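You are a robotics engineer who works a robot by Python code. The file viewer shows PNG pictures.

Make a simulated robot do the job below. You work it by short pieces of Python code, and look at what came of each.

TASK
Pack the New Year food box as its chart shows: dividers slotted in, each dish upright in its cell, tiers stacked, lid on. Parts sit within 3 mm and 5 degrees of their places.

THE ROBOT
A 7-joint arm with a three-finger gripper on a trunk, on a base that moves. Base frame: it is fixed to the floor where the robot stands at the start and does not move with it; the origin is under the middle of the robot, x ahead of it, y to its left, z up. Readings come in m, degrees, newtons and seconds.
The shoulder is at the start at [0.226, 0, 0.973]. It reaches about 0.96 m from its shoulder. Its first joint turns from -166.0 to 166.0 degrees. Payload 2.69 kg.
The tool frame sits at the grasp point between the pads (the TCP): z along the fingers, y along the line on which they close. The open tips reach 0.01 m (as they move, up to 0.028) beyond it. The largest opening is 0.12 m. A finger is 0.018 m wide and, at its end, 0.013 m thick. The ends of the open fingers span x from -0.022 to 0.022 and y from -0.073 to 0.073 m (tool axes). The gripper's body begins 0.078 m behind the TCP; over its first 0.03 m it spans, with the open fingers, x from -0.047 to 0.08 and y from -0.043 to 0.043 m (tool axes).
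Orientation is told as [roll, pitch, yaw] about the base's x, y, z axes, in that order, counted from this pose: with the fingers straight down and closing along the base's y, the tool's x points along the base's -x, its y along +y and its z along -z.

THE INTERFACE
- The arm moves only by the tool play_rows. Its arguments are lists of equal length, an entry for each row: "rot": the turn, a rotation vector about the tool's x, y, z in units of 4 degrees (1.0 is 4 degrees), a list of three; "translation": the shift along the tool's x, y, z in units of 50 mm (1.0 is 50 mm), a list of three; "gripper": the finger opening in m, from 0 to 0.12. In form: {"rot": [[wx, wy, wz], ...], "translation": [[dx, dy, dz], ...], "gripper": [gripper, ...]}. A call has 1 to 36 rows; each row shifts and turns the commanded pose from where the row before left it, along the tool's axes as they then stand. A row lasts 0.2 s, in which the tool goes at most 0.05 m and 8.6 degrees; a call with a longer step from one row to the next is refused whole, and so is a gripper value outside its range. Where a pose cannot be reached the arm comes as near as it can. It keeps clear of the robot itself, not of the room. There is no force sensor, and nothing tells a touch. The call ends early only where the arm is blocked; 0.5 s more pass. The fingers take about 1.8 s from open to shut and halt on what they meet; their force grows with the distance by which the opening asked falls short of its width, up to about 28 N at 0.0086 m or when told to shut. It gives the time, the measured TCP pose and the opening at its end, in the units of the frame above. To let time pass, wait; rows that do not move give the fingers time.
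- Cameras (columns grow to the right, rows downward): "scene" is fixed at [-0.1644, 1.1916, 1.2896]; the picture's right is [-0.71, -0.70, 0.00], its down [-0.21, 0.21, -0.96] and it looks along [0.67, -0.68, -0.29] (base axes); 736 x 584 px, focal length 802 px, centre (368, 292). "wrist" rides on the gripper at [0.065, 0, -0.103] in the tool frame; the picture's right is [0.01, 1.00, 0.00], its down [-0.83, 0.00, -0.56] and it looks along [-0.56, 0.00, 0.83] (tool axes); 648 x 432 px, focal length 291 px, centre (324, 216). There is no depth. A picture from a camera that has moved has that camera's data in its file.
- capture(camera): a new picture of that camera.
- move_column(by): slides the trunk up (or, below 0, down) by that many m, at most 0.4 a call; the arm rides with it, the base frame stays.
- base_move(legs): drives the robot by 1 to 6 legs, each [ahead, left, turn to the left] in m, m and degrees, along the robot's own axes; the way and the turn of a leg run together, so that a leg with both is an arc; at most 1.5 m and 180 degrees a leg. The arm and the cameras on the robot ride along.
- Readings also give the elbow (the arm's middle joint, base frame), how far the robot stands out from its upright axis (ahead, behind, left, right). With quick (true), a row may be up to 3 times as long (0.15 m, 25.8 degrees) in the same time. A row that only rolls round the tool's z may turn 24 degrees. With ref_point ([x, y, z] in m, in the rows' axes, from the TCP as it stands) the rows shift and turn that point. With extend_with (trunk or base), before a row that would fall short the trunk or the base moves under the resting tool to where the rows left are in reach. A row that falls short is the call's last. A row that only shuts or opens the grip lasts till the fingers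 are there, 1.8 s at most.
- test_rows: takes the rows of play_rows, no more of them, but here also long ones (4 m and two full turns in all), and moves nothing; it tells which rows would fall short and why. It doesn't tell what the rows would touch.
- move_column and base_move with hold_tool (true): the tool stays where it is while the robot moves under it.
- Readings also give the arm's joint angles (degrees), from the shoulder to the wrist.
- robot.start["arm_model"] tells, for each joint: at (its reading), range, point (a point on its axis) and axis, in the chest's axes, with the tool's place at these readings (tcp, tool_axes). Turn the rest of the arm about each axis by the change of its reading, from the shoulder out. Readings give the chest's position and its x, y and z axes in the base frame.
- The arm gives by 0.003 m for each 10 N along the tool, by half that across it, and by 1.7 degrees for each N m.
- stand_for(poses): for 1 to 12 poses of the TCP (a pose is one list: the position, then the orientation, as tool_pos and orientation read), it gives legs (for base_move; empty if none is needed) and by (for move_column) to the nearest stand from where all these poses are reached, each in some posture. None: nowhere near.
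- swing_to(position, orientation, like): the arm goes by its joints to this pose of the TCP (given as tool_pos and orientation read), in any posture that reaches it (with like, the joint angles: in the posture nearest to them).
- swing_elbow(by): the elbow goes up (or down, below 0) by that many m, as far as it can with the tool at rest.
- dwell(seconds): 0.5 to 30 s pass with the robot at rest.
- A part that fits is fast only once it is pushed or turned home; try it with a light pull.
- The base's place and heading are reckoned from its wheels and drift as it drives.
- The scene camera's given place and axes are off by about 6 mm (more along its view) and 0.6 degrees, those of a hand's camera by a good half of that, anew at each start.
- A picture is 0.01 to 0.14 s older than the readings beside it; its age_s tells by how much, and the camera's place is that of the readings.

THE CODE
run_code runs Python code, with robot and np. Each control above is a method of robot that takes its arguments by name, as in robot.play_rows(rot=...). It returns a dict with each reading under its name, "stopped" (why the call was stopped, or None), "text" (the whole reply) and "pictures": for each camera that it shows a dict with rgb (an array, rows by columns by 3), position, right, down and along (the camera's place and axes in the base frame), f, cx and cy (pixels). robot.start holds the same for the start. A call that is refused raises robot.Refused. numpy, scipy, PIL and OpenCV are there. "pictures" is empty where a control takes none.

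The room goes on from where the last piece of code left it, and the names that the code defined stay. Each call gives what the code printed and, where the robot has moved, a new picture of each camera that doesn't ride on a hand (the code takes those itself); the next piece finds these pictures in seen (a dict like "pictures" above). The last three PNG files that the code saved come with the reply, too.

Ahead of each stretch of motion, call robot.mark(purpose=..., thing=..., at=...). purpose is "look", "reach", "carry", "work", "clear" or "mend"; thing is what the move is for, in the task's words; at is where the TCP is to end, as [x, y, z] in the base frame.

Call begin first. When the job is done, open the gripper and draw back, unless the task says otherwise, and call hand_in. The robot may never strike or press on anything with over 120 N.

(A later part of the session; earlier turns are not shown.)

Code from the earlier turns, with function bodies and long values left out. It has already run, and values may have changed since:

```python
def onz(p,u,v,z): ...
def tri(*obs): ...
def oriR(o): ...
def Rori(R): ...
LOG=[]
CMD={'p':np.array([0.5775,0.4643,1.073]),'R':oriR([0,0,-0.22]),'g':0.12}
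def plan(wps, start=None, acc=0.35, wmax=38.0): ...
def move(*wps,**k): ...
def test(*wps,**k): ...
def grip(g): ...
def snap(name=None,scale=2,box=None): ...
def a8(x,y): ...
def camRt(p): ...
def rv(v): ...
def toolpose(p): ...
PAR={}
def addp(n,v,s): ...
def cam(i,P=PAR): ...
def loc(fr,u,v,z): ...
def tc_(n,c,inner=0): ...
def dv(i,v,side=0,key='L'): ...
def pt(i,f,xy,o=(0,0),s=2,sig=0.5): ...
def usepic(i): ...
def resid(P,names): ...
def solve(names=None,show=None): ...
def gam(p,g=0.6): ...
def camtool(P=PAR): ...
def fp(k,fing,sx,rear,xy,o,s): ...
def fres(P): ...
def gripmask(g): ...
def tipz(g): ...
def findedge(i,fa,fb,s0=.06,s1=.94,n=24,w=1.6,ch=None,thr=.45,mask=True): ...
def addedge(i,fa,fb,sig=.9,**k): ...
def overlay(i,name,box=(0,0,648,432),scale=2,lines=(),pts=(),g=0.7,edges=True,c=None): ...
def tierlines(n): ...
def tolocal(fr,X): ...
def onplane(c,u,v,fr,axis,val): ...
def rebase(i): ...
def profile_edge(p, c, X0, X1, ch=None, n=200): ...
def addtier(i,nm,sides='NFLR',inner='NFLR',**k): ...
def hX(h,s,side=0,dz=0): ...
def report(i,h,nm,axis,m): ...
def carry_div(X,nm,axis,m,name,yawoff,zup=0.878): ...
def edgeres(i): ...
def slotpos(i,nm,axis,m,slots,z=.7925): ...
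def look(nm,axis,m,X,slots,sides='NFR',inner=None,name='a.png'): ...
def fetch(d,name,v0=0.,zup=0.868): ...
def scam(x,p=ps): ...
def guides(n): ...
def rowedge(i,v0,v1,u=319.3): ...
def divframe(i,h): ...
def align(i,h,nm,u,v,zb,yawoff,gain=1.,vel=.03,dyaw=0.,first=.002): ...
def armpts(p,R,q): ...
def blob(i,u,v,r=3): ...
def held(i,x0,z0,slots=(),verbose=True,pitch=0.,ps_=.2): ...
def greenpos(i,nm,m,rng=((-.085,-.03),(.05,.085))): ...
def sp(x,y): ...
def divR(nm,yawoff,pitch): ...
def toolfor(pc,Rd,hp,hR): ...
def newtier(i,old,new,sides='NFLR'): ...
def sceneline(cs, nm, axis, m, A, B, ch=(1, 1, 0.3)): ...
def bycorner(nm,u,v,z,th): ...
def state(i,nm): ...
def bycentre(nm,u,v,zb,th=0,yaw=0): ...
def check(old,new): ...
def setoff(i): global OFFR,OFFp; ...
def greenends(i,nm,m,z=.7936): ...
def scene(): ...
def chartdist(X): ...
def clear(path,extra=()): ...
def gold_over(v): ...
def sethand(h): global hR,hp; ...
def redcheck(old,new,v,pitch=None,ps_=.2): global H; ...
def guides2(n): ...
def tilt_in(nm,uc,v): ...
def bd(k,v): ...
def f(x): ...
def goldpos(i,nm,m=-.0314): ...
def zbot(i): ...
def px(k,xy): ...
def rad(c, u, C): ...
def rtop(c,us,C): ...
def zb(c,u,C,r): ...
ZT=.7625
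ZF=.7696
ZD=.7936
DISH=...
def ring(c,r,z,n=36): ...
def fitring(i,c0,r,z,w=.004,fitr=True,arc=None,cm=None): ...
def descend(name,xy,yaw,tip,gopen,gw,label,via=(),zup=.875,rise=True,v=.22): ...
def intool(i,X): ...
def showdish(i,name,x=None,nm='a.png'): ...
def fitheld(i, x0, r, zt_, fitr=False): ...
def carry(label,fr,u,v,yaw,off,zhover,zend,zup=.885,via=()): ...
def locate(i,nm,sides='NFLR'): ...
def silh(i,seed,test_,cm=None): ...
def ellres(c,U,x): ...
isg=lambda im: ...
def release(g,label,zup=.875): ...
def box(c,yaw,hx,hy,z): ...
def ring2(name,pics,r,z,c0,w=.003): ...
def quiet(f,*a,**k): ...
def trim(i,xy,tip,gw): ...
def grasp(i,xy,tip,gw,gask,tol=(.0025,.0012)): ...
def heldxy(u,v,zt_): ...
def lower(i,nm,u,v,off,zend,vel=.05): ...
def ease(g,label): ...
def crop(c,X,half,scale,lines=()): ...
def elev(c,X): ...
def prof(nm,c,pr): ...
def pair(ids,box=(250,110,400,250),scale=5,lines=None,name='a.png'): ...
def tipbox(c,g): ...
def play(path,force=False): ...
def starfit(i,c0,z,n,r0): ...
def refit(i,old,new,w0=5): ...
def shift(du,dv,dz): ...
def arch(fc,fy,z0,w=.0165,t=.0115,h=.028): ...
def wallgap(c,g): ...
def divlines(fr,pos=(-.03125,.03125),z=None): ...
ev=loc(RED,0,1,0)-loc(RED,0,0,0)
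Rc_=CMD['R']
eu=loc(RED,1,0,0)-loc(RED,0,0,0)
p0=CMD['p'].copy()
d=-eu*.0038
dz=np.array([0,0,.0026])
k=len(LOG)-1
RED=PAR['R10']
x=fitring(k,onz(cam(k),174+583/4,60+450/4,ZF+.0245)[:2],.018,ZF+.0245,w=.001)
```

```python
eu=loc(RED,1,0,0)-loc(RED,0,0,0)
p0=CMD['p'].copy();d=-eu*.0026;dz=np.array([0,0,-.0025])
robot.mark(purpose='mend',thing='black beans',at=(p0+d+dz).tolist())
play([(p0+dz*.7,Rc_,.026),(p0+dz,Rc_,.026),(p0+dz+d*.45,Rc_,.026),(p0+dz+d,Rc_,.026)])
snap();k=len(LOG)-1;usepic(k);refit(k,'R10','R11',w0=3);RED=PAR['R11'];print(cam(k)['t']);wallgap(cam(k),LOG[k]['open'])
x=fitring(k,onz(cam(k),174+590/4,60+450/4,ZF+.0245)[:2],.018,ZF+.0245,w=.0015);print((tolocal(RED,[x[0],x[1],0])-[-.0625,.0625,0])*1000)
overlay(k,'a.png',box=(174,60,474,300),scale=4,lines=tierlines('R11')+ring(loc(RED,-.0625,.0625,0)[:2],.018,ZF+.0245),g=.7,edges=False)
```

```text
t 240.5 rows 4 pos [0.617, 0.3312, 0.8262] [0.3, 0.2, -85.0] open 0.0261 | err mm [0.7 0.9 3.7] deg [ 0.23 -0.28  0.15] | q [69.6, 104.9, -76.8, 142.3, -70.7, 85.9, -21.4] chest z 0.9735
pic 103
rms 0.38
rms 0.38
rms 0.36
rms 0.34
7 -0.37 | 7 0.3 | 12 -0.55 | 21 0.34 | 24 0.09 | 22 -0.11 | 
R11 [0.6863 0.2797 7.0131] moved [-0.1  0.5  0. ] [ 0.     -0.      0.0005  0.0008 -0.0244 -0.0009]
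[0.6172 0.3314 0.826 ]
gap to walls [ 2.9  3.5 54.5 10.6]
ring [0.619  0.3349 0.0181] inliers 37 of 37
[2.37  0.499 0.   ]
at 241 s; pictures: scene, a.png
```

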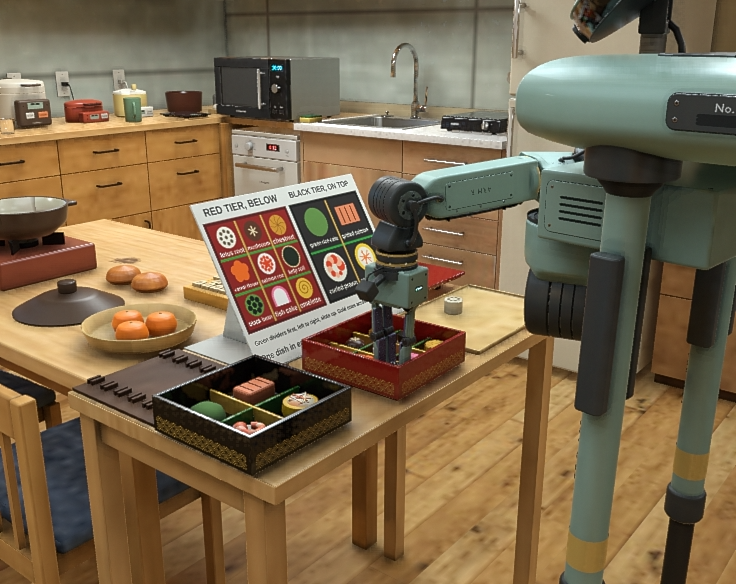

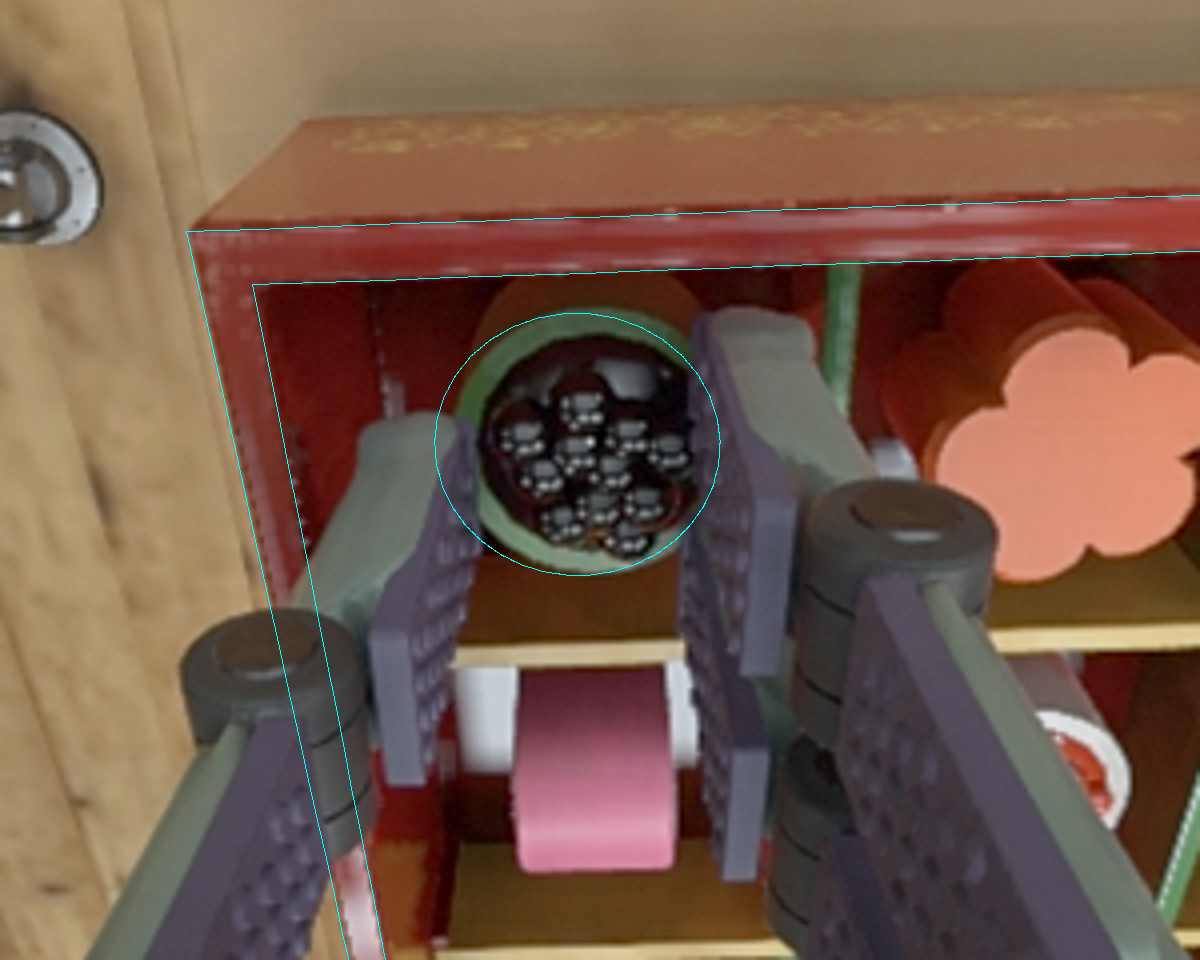

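```python
p0=CMD['p'].copy()
play([(p0-eu*.0016,Rc_,.026),(p0-eu*.0016,Rc_,.026)])
DISH['beans']['done']=1
D=DISH['lotus'];D['c']=np.array([.7801,-.0222]);D['zr']=.7915;D['r']=.0182
p0=CMD['p'].copy();g=np.array([*D['c'],ZT+.024+.028])
robot.mark(purpose='reach',thing='lotus root',at=g.tolist())
pa=plan([dict(p=p0+eu*.0008+[0,0,.006],v=.03,r=.002),dict(p=p0+eu*.005+[0,0,.054],v=.12,r=.02),dict(p=[g[0],g[1],.875],o=[0,0,-160],g=.052,v=.24,r=.025),dict(p=g+[0,0,.02],v=.1,r=.005),dict(p=g-[0,.0005,-.0012],v=.06)])
pa=[(p,R,(.026 if p[2]<.85 and p[1]>.2 else max(gg,.030))) for p,R,gg in pa]
clear(pa);play(pa)
snap();i=len(LOG)-1;usepic(i)
x=fitring(i,D['c'],D['r'],D['zr'],w=.002);showdish(i,'lotus',x)
```

```text
t 241.1 rows 2 pos [0.6169, 0.3299, 0.8255] [0.4, 0.2, -85.1] open 0.0261 | err mm [ 2.2 -0.2  3. ] deg [ 0.23 -0.38  0.05] | q [69.8, 104.8, -76.6, 142.6, -70.8, 85.8, -21.3] chest z 0.9736
chart clearance hand 0.048 forearm axis 0.216 q [ 81. 101. -90.  89. -79.  90. -12.]
t 244.9 rows 17 pos [0.7791, -0.0223, 0.8136] [-0.2, 0.0, -160.1] open 0.0511 | err mm [-1.   0.4 -2.1] deg [ 0.19  0.07 -0.1 ] | q [81.3, 101.5, -90.5, 89.1, -78.3, 89.7, -12.3] chest z 0.9735
pic 104
ring [ 0.7815 -0.0209  0.0172] inliers 52 of 72
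lotus in tool mm [ 2.2 -0.3 51.1] tip above tray 23.1
at 245 s; pictures: scene, a.png
```

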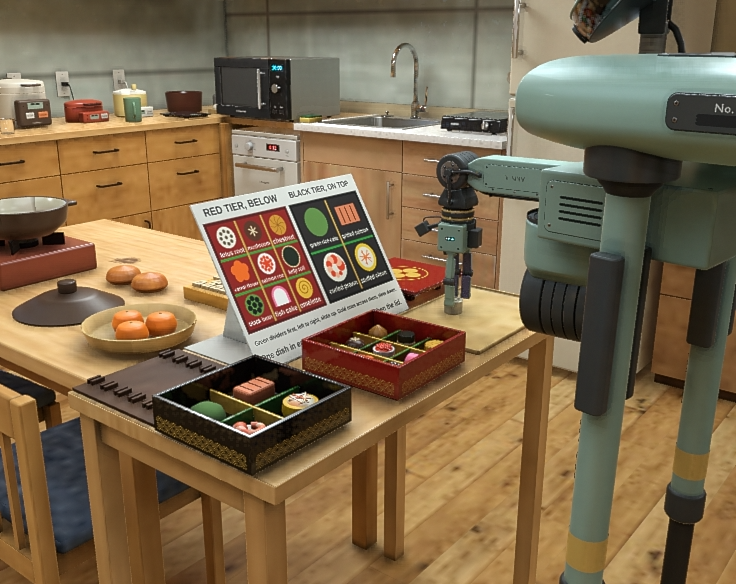

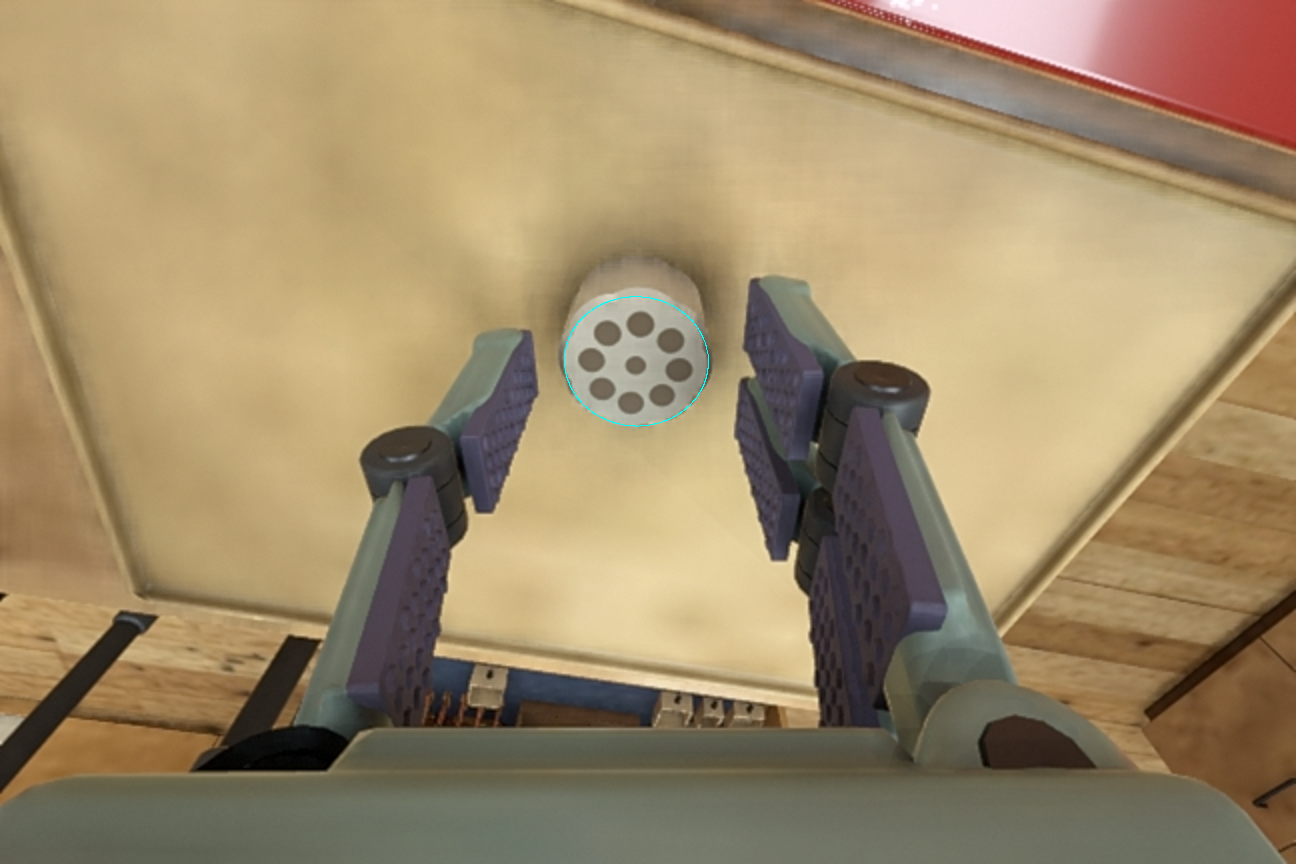

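```python
X,e=tri((cam(104),635.5/2,365/2),(cam(75),654/2,471/2),(cam(76),736/2,581/2),(cam(81),1176/2,341/2));print(X,e,intool(104,X))
HL=X[2]-ZT
z0=cam(i)['t'][2]
grip(.032);snap();j=len(LOG)-1;usepic(j);GZ=(z0+cam(j)['t'][2])/2-ZT;print('GZ',GZ,cam(j)['t'][2]-z0,'height',HL)
pair([i,j],name='b.png')
```

```text
[ 0.7811 -0.0218  0.7902] [0.0009, 0.0003, 0.001, 0.0006] [0.0014 0.0002 0.0234]
t 246.0 rows 1 pos [0.779, -0.0223, 0.8137] [-0.1, 0.0, -160.1] open 0.0361 | err mm [-1.1  0.4 -2. ] deg [ 0.09  0.03 -0.1 ] | q [81.3, 101.5, -90.5, 89.1, -78.3, 89.7, -12.3] chest z 0.9735
pic 105
GZ 0.051142262411821404 9.83571777083414e-05 height 0.027653023098305085
at 246 s; pictures: scene, b.png
```

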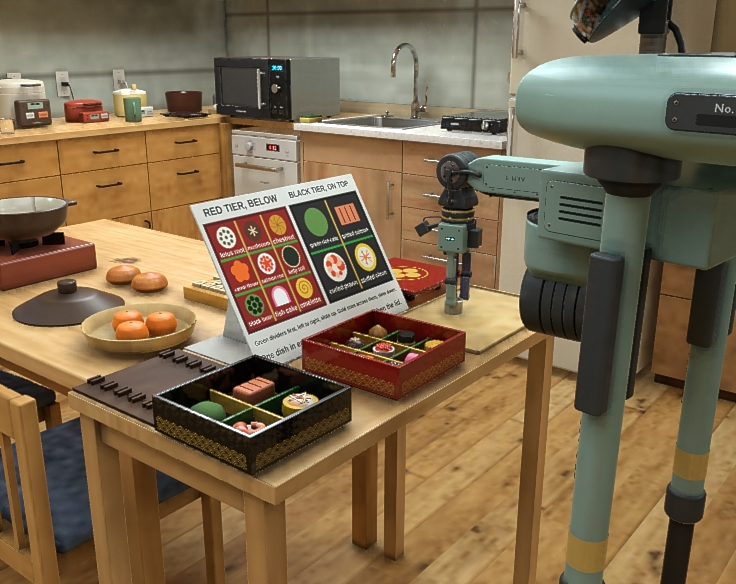

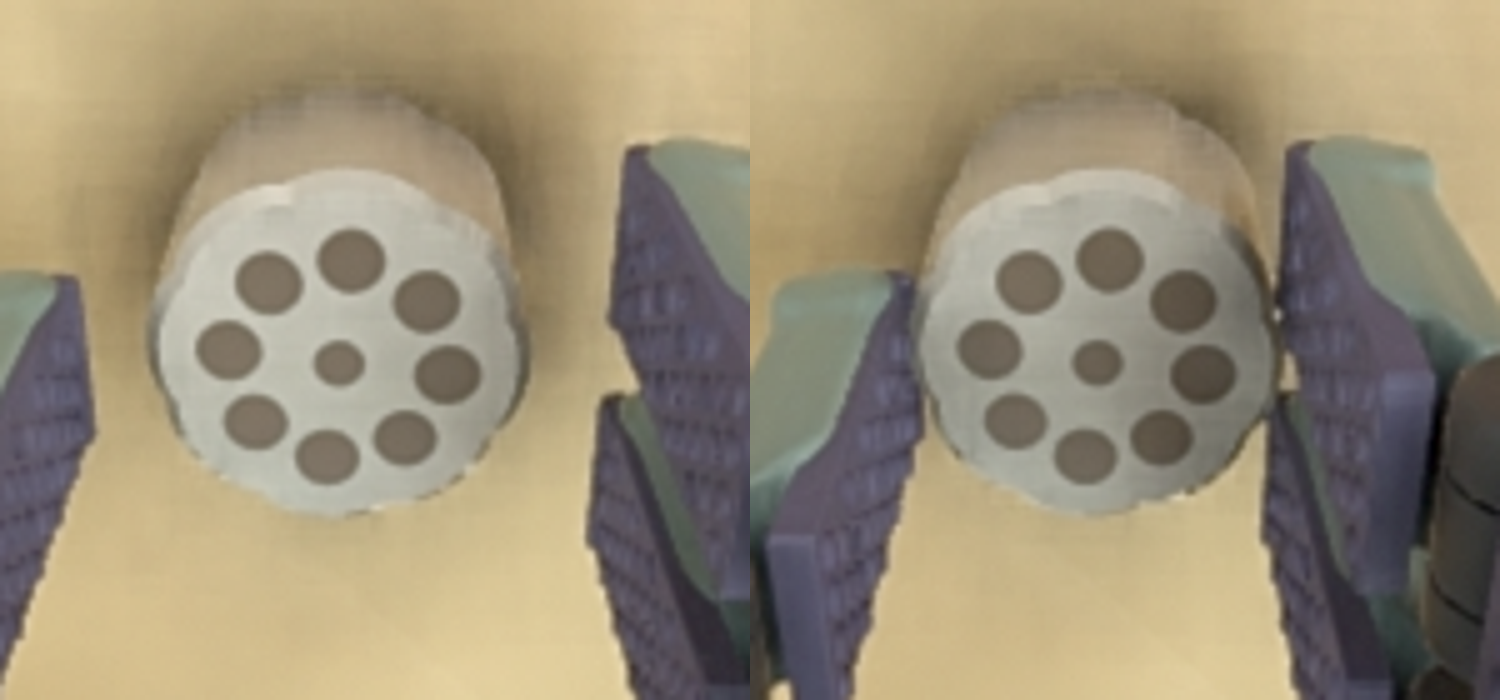

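```python
st=heldxy(2*(250+(1098-750)/5),2*(110+362/5),GZ-.028);print(st)
off=[st[0],st[1]]
Rt=oriR([0,0,RED[2]-225]);tg=loc(RED,.0595,.0595,0);p0=CMD['p']
clear(plan([dict(p=[p0[0],p0[1],.885],v=.1,r=.03),dict(p=[tg[0],tg[1],.885],R=Rt),dict(p=[tg[0],tg[1],.82])]))
i=carry('lotus root',RED,.0625-.003,.0625-.003,-225,off,ZD+.028+.011,ZD+.031)
refit(i,'R11','R12',w0=4)
RED=PAR['R12'];wallgap(cam(i),LOG[i]['open'])
overlay(i,'a.png',lines=tierlines('R12')+ring(loc(RED,.0625,.0625,0),.018,cam(i)['t'][2]-GZ+.028)+ring(loc(RED,-.0625,.0625,0),.018,ZF+.0245)+ring(loc(RED,0,0,0),.018,ZF+.0245),g=.8,edges=True)
pair([j,i],name='c.png')
```

```text
[0.0019 0.0002]
chart clearance hand 0.052 forearm axis 0.217 q [ 56. 102. -84. 121. -76.  89. 103.]
t 249.9 rows 17 pos [0.736, 0.3486, 0.8343] [-0.1, -0.1, 142.3] open 0.0361 | err mm [-0.1  0.5  0.8] deg [0.14 0.02 0.29] | q [56.5, 106.1, -83.4, 120.4, -72.7, 87.5, 102.0] chest z 0.9729
pic 106
rms 0.66
rms 0.69
rms 0.52
rms 0.47
11 0.81 | 13 -0.85 | 20 -0.04 | 7 0.26 | 16 -0.11 | 16 0.11 | 
R12 [0.6874 0.2794 6.9873] moved [ 1.  -0.4  0. ] [-0.      0.      0.0005 -0.0251  0.0458 -0.0007]
gap to walls [ 1.6  6.  36.6 40.5]
at 250 s; pictures: scene, a.png, c.png
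```

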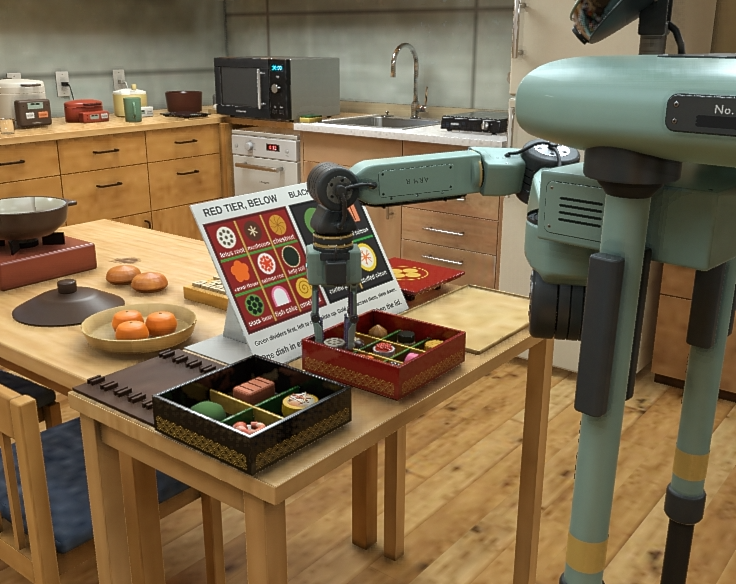

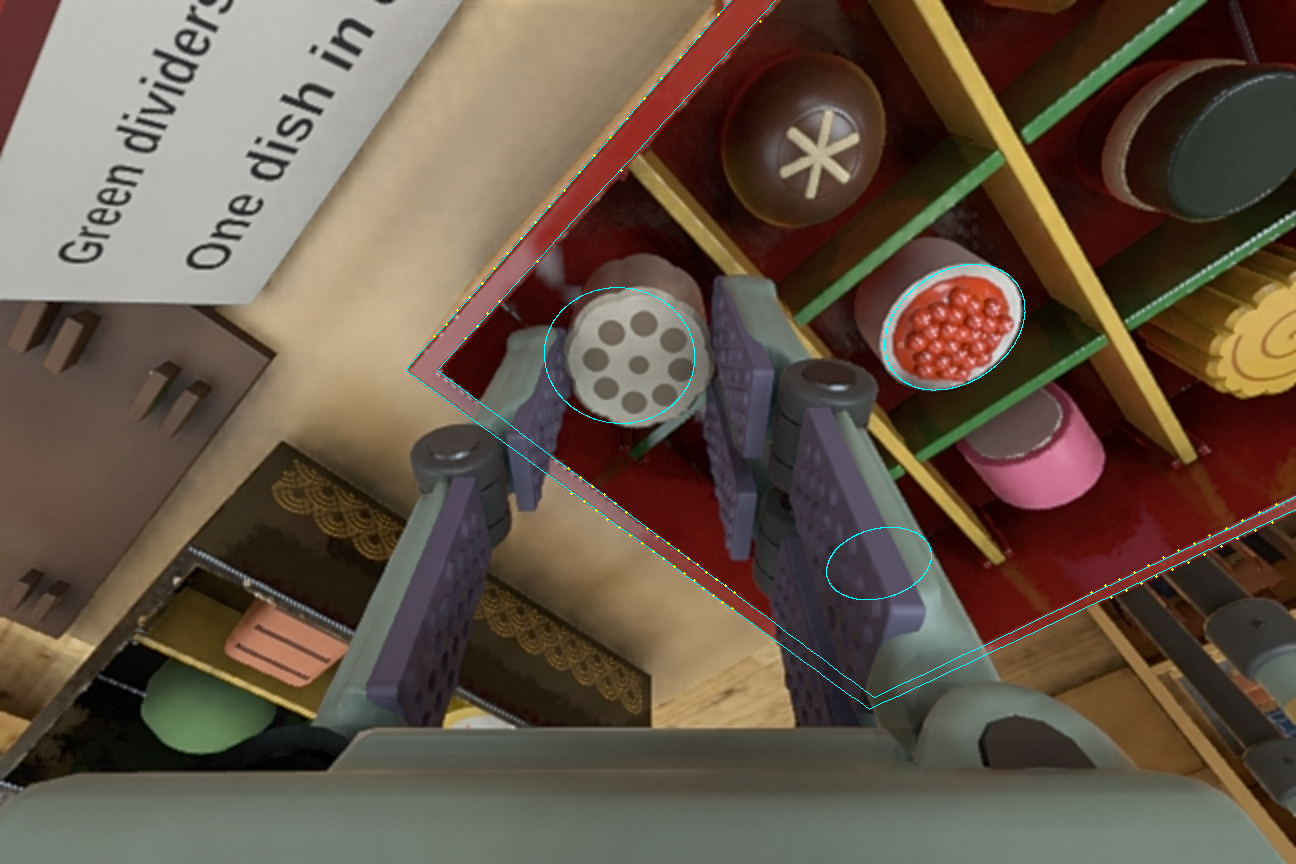

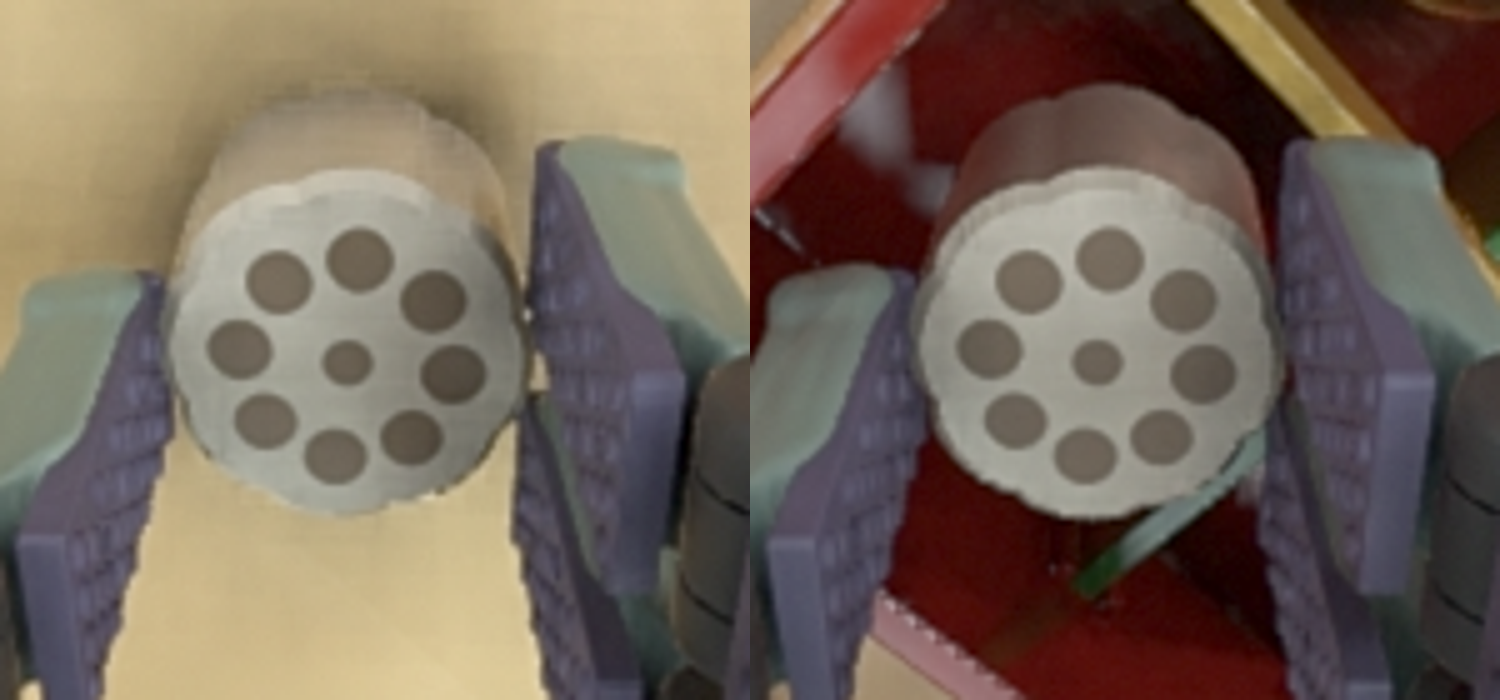

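```python
c=cam(i);o3=np.array([off[0],off[1],GZ]);X=c['t']+c['R']@o3;print((tolocal(RED,X)[:2]-.0625)*1000)
best=None
for da in np.arange(-8,4,.5):
    Rn=rv([0,0,da])@c['R'];t=loc(RED,.0625,.0625,0)-Rn@o3
    P=np.array([tolocal(RED,t+Rn@[x,-.0396/2-.013,.015]) for x in(-.009,.009)])[:,:2]
    need=np.maximum(P.max(0)-.0915+.0001,0)
    if best is None or np.linalg.norm(need)<best[0]: best=(np.linalg.norm(need),da,need)
print(best);_,da,need=best
Rn=rv([0,0,da])@c['R'];t=loc(RED,.0625-need[0],.0625-need[1],0)-Rn@o3
d=t-c['t'];d[2]=0;dz=ZD+.028+.0029-c['t'][2];p=CMD['p']+d*.92;Rc_=rv([0,0,da])@CMD['R']
move(dict(p=p+[0,0,-.004],R=Rc_,v=.025,r=.002),dict(p=p+[0,0,dz],v=.025))
snap();j=len(LOG)-1;usepic(j);refit(j,'R12','R13',w0=3);RED=PAR['R13'];c=cam(j)
print((tolocal(RED,c['t']+c['R']@o3)-[.0625,.0625,ZF])*1000,'tips',c['t'][2]-.028-ZD);wallgap(c,LOG[j]['open'])
overlay(j,'a.png',box=(174,60,474,300),scale=4,lines=tipbox(c,LOG[j]['open'])+tierlines('R13'),g=.7,edges=False)
```

```text
[-4.1614 -2.4042]
(np.float64(0.0011687047339408196), np.float64(-4.5), array([0.0008, 0.0008]))
t 251.2 rows 4 pos [0.7383, 0.35, 0.8243] [0.1, -0.1, 137.4] open 0.0361 | err mm [-0.8 -0.   1.6] deg [-0.01  0.14 -0.11] | q [55.8, 106.0, -85.2, 120.3, -73.6, 86.1, 106.9] chest z 0.9729
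pic 107
rms 0.41
rms 0.68
rms 0.65
rms 0.62
11 0.71 | 12 -0.83 | 19 -0.42 | 8 1.37 | 14 -0.11 | 13 0.11 | 
R13 [0.6861 0.2805 6.7735] moved [-1.1  1.2  0. ] [ 0.     -0.      0.0003 -0.02    0.0547  0.0045]
[-1.6816 -0.8532  3.5851] tips 0.002731220448110472
gap to walls [ 1.2  2.2 31.8 40.8]
at 251 s; pictures: scene, a.png
```

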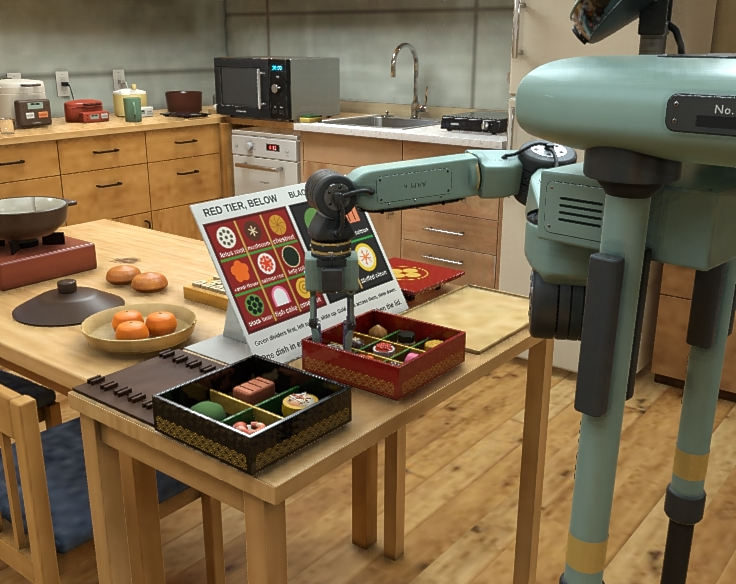

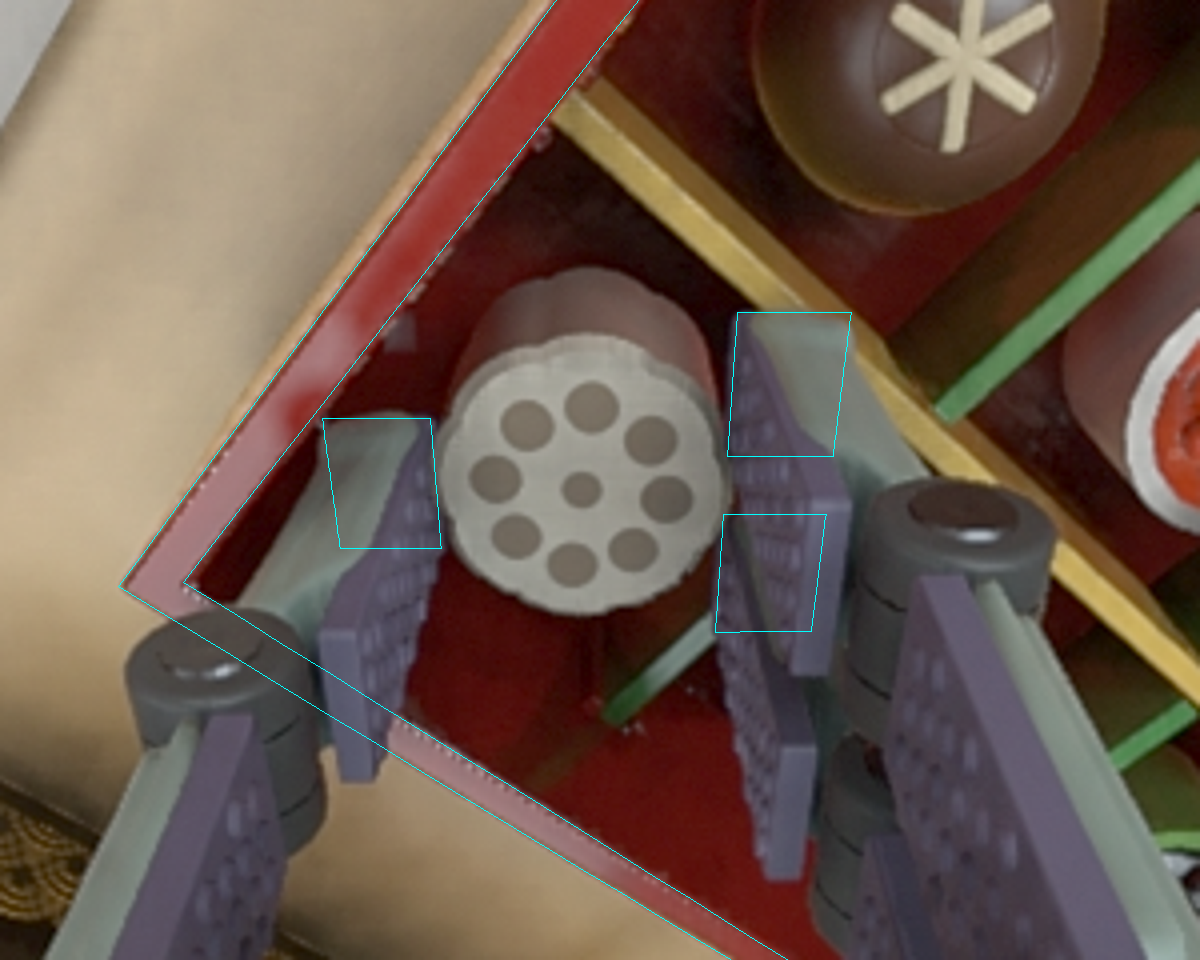

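```python
shift(.0009,0,.001)
k=ease(.0397,'lotus root');refit(k,'R13','R14',w0=3);RED=PAR['R14'];print('tips',cam(k)['t'][2]-.028-ZD);wallgap(cam(k),LOG[k]['open'])
overlay(k,'a.png',box=(174,60,474,300),scale=4,lines=tierlines('R14')+ring(loc(RED,.0625,.0625,0)[:2],.0172,ZF+.028),pts=[loc(RED,.0625,.0625,0)*[1,1,0]+[0,0,ZF+.028],loc(RED,.0625,0,0)*[1,1,0]+[0,0,ZF+.029]],g=.7,edges=False)
```

```text
t 251.8 rows 1 pos [0.7396, 0.3491, 0.8253] [0.1, -0.1, 137.4] open 0.0361 | err mm [-0.3 -1.   1.6] deg [-0.01  0.14 -0.11] | q [55.9, 106.1, -85.1, 120.1, -73.5, 86.2, 106.7] chest z 0.9729
t 252.3 rows 1 pos [0.7396, 0.349, 0.8255] [0.1, -0.1, 137.4] open 0.0403 | err mm [-0.3 -1.1  1.8] deg [-0.01  0.14 -0.11] | q [55.9, 106.1, -85.1, 120.1, -73.5, 86.2, 106.7] chest z 0.9729
pic 108
rms 0.45
rms 0.69
rms 0.61
rms 0.59
11 0.79 | 11 -0.88 | 20 -0.44 | 9 1.19 | 15 -0.16 | 13 0.18 | 
R14 [0.6873 0.2802 6.6771] moved [ 1.1 -0.4  0. ] [-0.      0.      0.     -0.0061  0.0222  0.0001]
tips 0.0037970103310442926
gap to walls [ 0.6  0.1 34.  41.9]
at 252 s; pictures: scene, a.png
```

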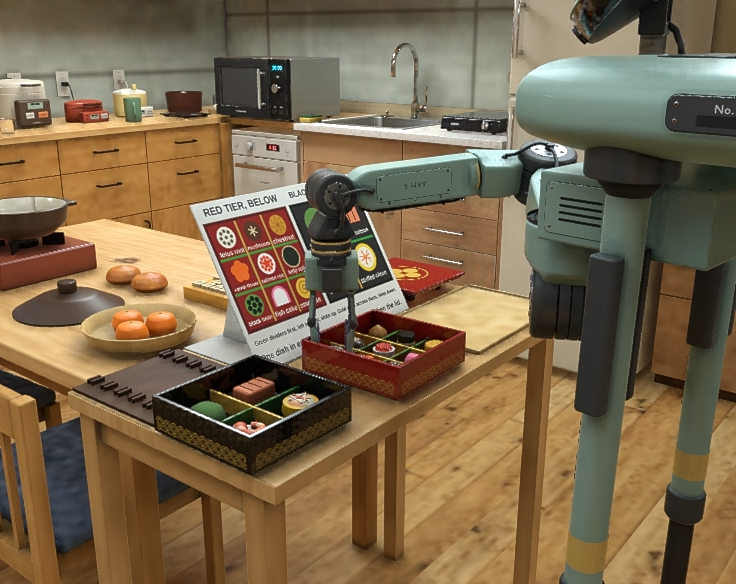

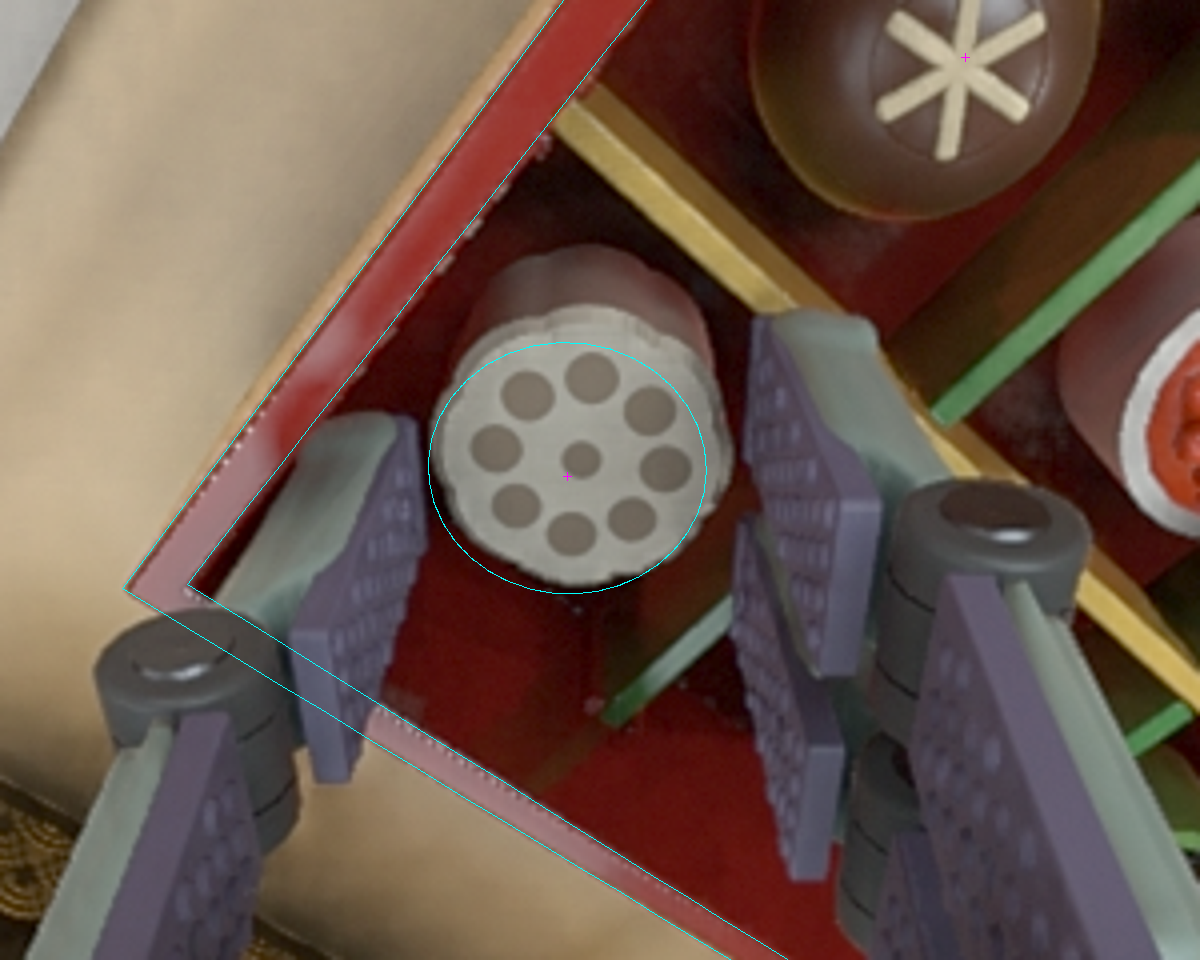

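```python
c=cam(k);X=onz(c,174+581/4,60+460/4,ZF+.0277);e=tolocal(RED,X)[:2]-.0625;print(e*1000, intool(k,X))
p0=CMD['p'].copy();Rc_=CMD['R'];d=-(loc(RED,e[0],e[1],0)-loc(RED,0,0,0))*.9
robot.mark(purpose='mend',thing='lotus root',at=(p0+d).tolist())
play([(p0,Rc_,.031),(p0+d*.5,Rc_,.031),(p0+d,Rc_,.031)])
snap();k=len(LOG)-1;usepic(k);refit(k,'R14','R15',w0=3);RED=PAR['R15'];print('tips',cam(k)['t'][2]-.028-ZD);wallgap(cam(k),LOG[k]['open'])
overlay(k,'a.png',box=(174,60,474,300),scale=4,lines=tierlines('R15')+ring(loc(RED,.0625,.0625,0)[:2],.0172,ZF+.028),pts=[loc(RED,.0625,.0625,0)*[1,1,0]+[0,0,ZF+.0277],loc(RED,.0625,0,0)*[1,1,0]+[0,0,ZF+.029]],g=.7,edges=False)
```

```text
[ 0.1023 -2.6872] [0.0034 0.     0.0281]
t 253.4 rows 3 pos [0.739, 0.3512, 0.8261] [0.1, 0.0, 137.4] open 0.0307 | err mm [-0.6 -1.3  2.4] deg [-0.07  0.07 -0.11] | q [55.5, 106.2, -85.1, 120.1, -73.4, 86.1, 107.1] chest z 0.9729
pic 109
rms 0.73
rms 0.73
rms 0.64
rms 0.59
9 0.91 | 12 -0.81 | 19 -0.33 | 8 1.01 | 12 -0.11 | 9 0.14 | 
R15 [0.6871 0.28   6.621 ] moved [-0.3 -0.2  0. ] [ 0.      0.      0.0003 -0.017   0.0411  0.0008]
tips 0.004550499527265162
gap to walls [ 1.1  3.8 28.3 38.2]
at 253 s; pictures: scene, a.png
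```

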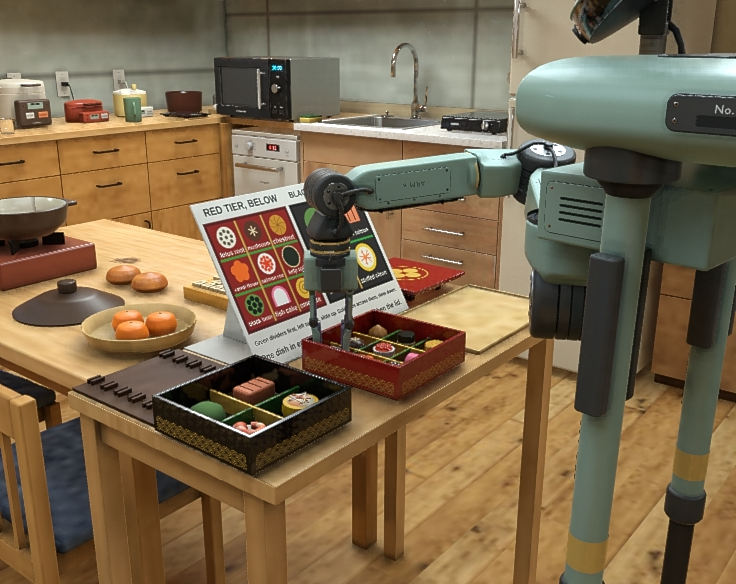

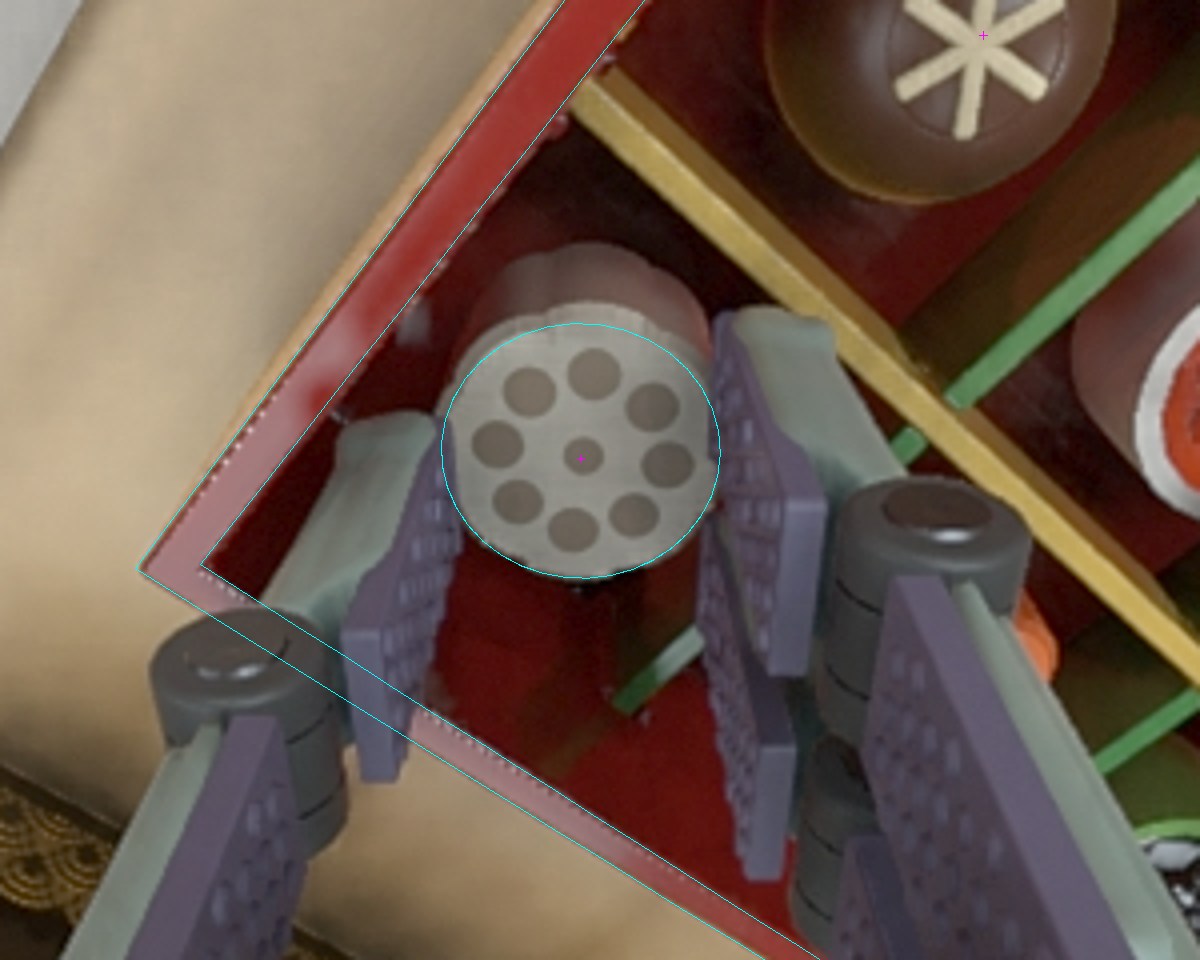

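```python
DISH['lotus']['done']=1
print({n:PAR[n] for n in('R11','R12','R13','R14','R15')})
BLK=PAR['B']
sc=scene()
def outer(fr,z0=.7655,z1=.8176,h=.0975):
    P=[loc(fr,a*h,b*h,0)*[1,1,0] for a,b in((-1,-1),(-1,1),(1,1),(1,-1))];out=[]
    for q in range(4):
        out+=[(P[q]+[0,0,z],P[(q+1)%4]+[0,0,z]) for z in(z0,z1)]+[(P[q]+[0,0,z0],P[q]+[0,0,z1])]
    return out
overlay(0,'a.png',box=(130,290,490,490),scale=4,lines=outer(BLK)+outer(RED),c=sc,edges=False,g=.8)
overlay(106,'b.png',box=(0,150,400,400),scale=3,lines=outer(BLK),edges=False,g=.7)
for n in range(44,57):
    t=cam(n)['t']
    if t[1]>.45: print(n,t.round(3),Rori(cam(n)['R']).round(0))
```

```text
{'R11': array([0.6863, 0.2797, 7.0131]), 'R12': array([0.6874, 0.2794, 6.9873]), 'R13': array([0.6861, 0.2805, 6.7735]), 'R14': array([0.6873, 0.2802, 6.6771]), 'R15': array([0.6871, 0.28  , 6.621 ])}
44 [0.627 0.52  0.81 ] [ -0.   0. -84.]
46 [0.708 0.621 0.861] [  0.  -0. -84.]
47 [0.709 0.622 0.805] [  0.  -0. -84.]
50 [0.615 0.611 0.859] [  0.  -0. -84.]
51 [0.616 0.614 0.803] [  0.   0. -84.]
54 [0.719 0.528 0.864] [  -0.    0. -175.]
55 [0.72  0.529 0.811] [  -0.    0. -175.]
at 253 s; pictures: a.png, b.png
```

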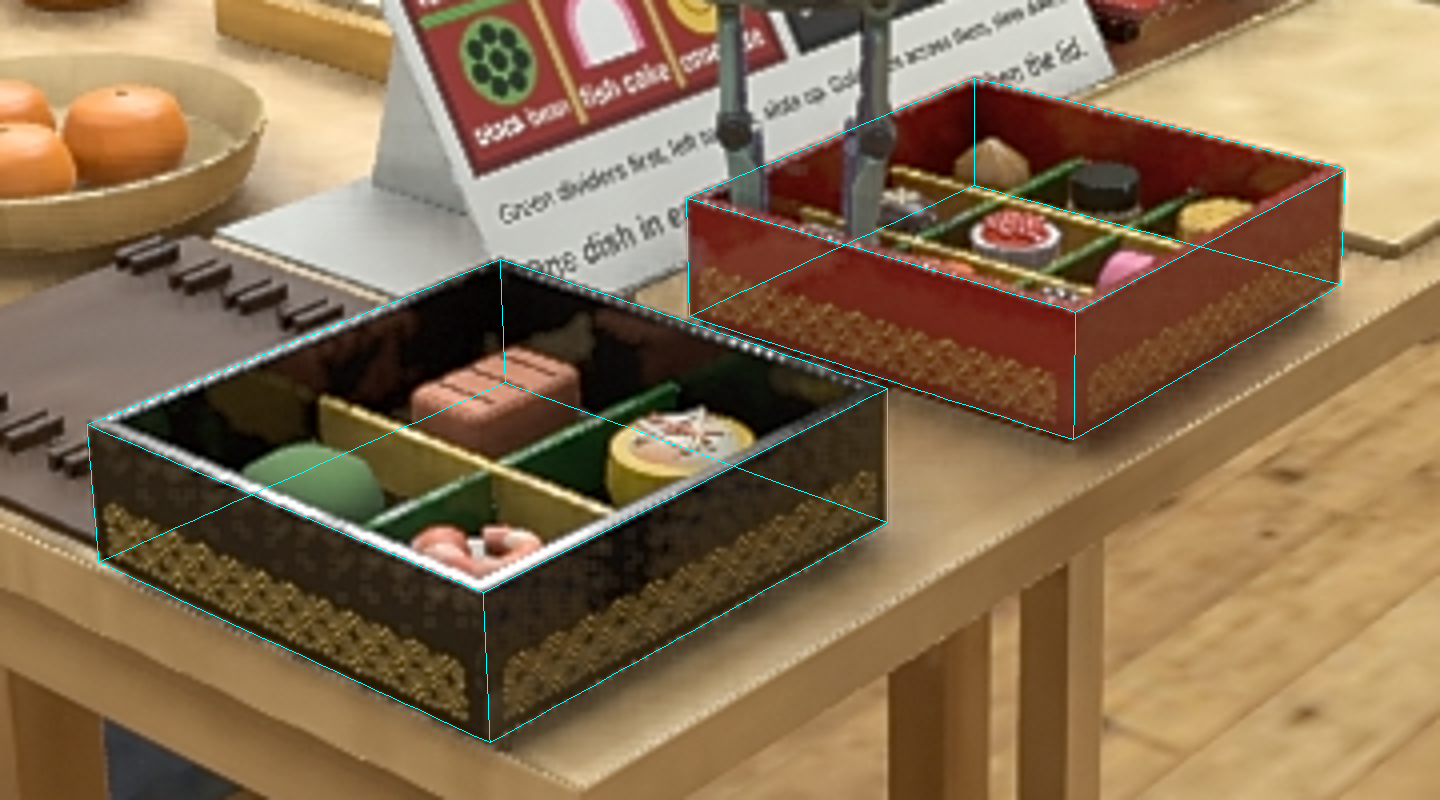

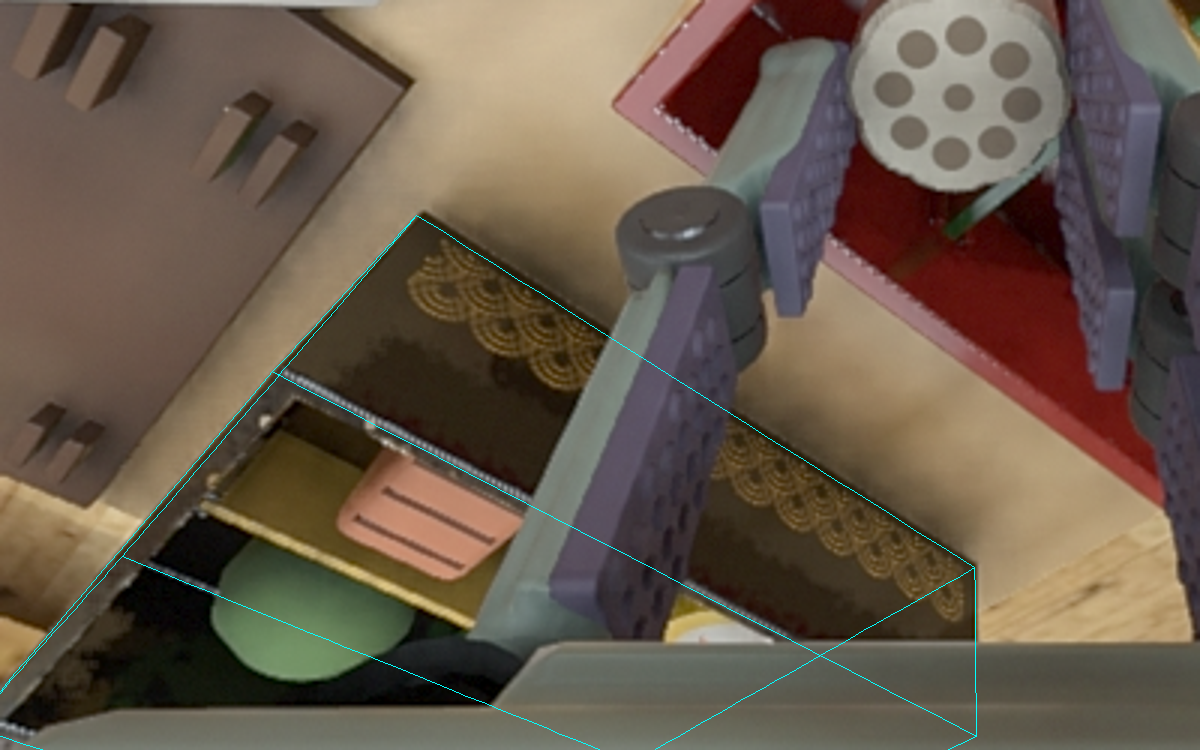

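```python
PAR['B1']=PAR['B']+np.array([0,-.0015,0]);BLK=PAR['B1']
GU=-.0175
g=loc(BLK,GU,-.0945,0);g[2]=.775+.028
p0=CMD['p'].copy();ty=CMD['R'][:,1]
robot.mark(purpose='reach',thing='black tier',at=g.tolist())
pa=plan([dict(p=p0+ty*.001+[0,0,.008],v=.04,r=.002),dict(p=p0+ty*.004+[0,0,.052],v=.12,r=.02),dict(p=[g[0],g[1],.877],o=[0,0,BLK[2]-180],g=.02,v=.2,r=.015),dict(p=[g[0],g[1]-.0005,.857],v=.08)])
pa=[(p,R,(.031 if p[2]<.86 and p[1]<.4 else .020)) for p,R,gg in pa]
play(pa);snap();i=len(LOG)-1;usepic(i)
refit(i,'B1','B2',w0=4)
overlay(i,'a.png',lines=tierlines('B2')+outer(RED),g=.65,edges=True)
```

```text
t 255.9 rows 11 pos [0.6605, 0.4724, 0.8585] [-0.3, -0.2, -174.2] open 0.02 | err mm [ 1.2 -0.1  1.5] deg [0.28 0.23 0.05] | q [39.8, 106.2, -77.4, 126.4, -69.3, 89.9, 82.5] chest z 0.9728
pic 110
rms 1.54
rms 0.41
rms 0.44
rms 0.3
19 0.16 | 14 -0.23 | 7 0.3 | 8 -0.2 | 18 -0.09 | 5 0.27 | 
B2 [0.6686 0.569  5.6749] moved [1.4 0.  0. ] [-0.     -0.      0.0001  0.0047  0.0055  0.0025]
at 256 s; pictures: scene, a.png
```

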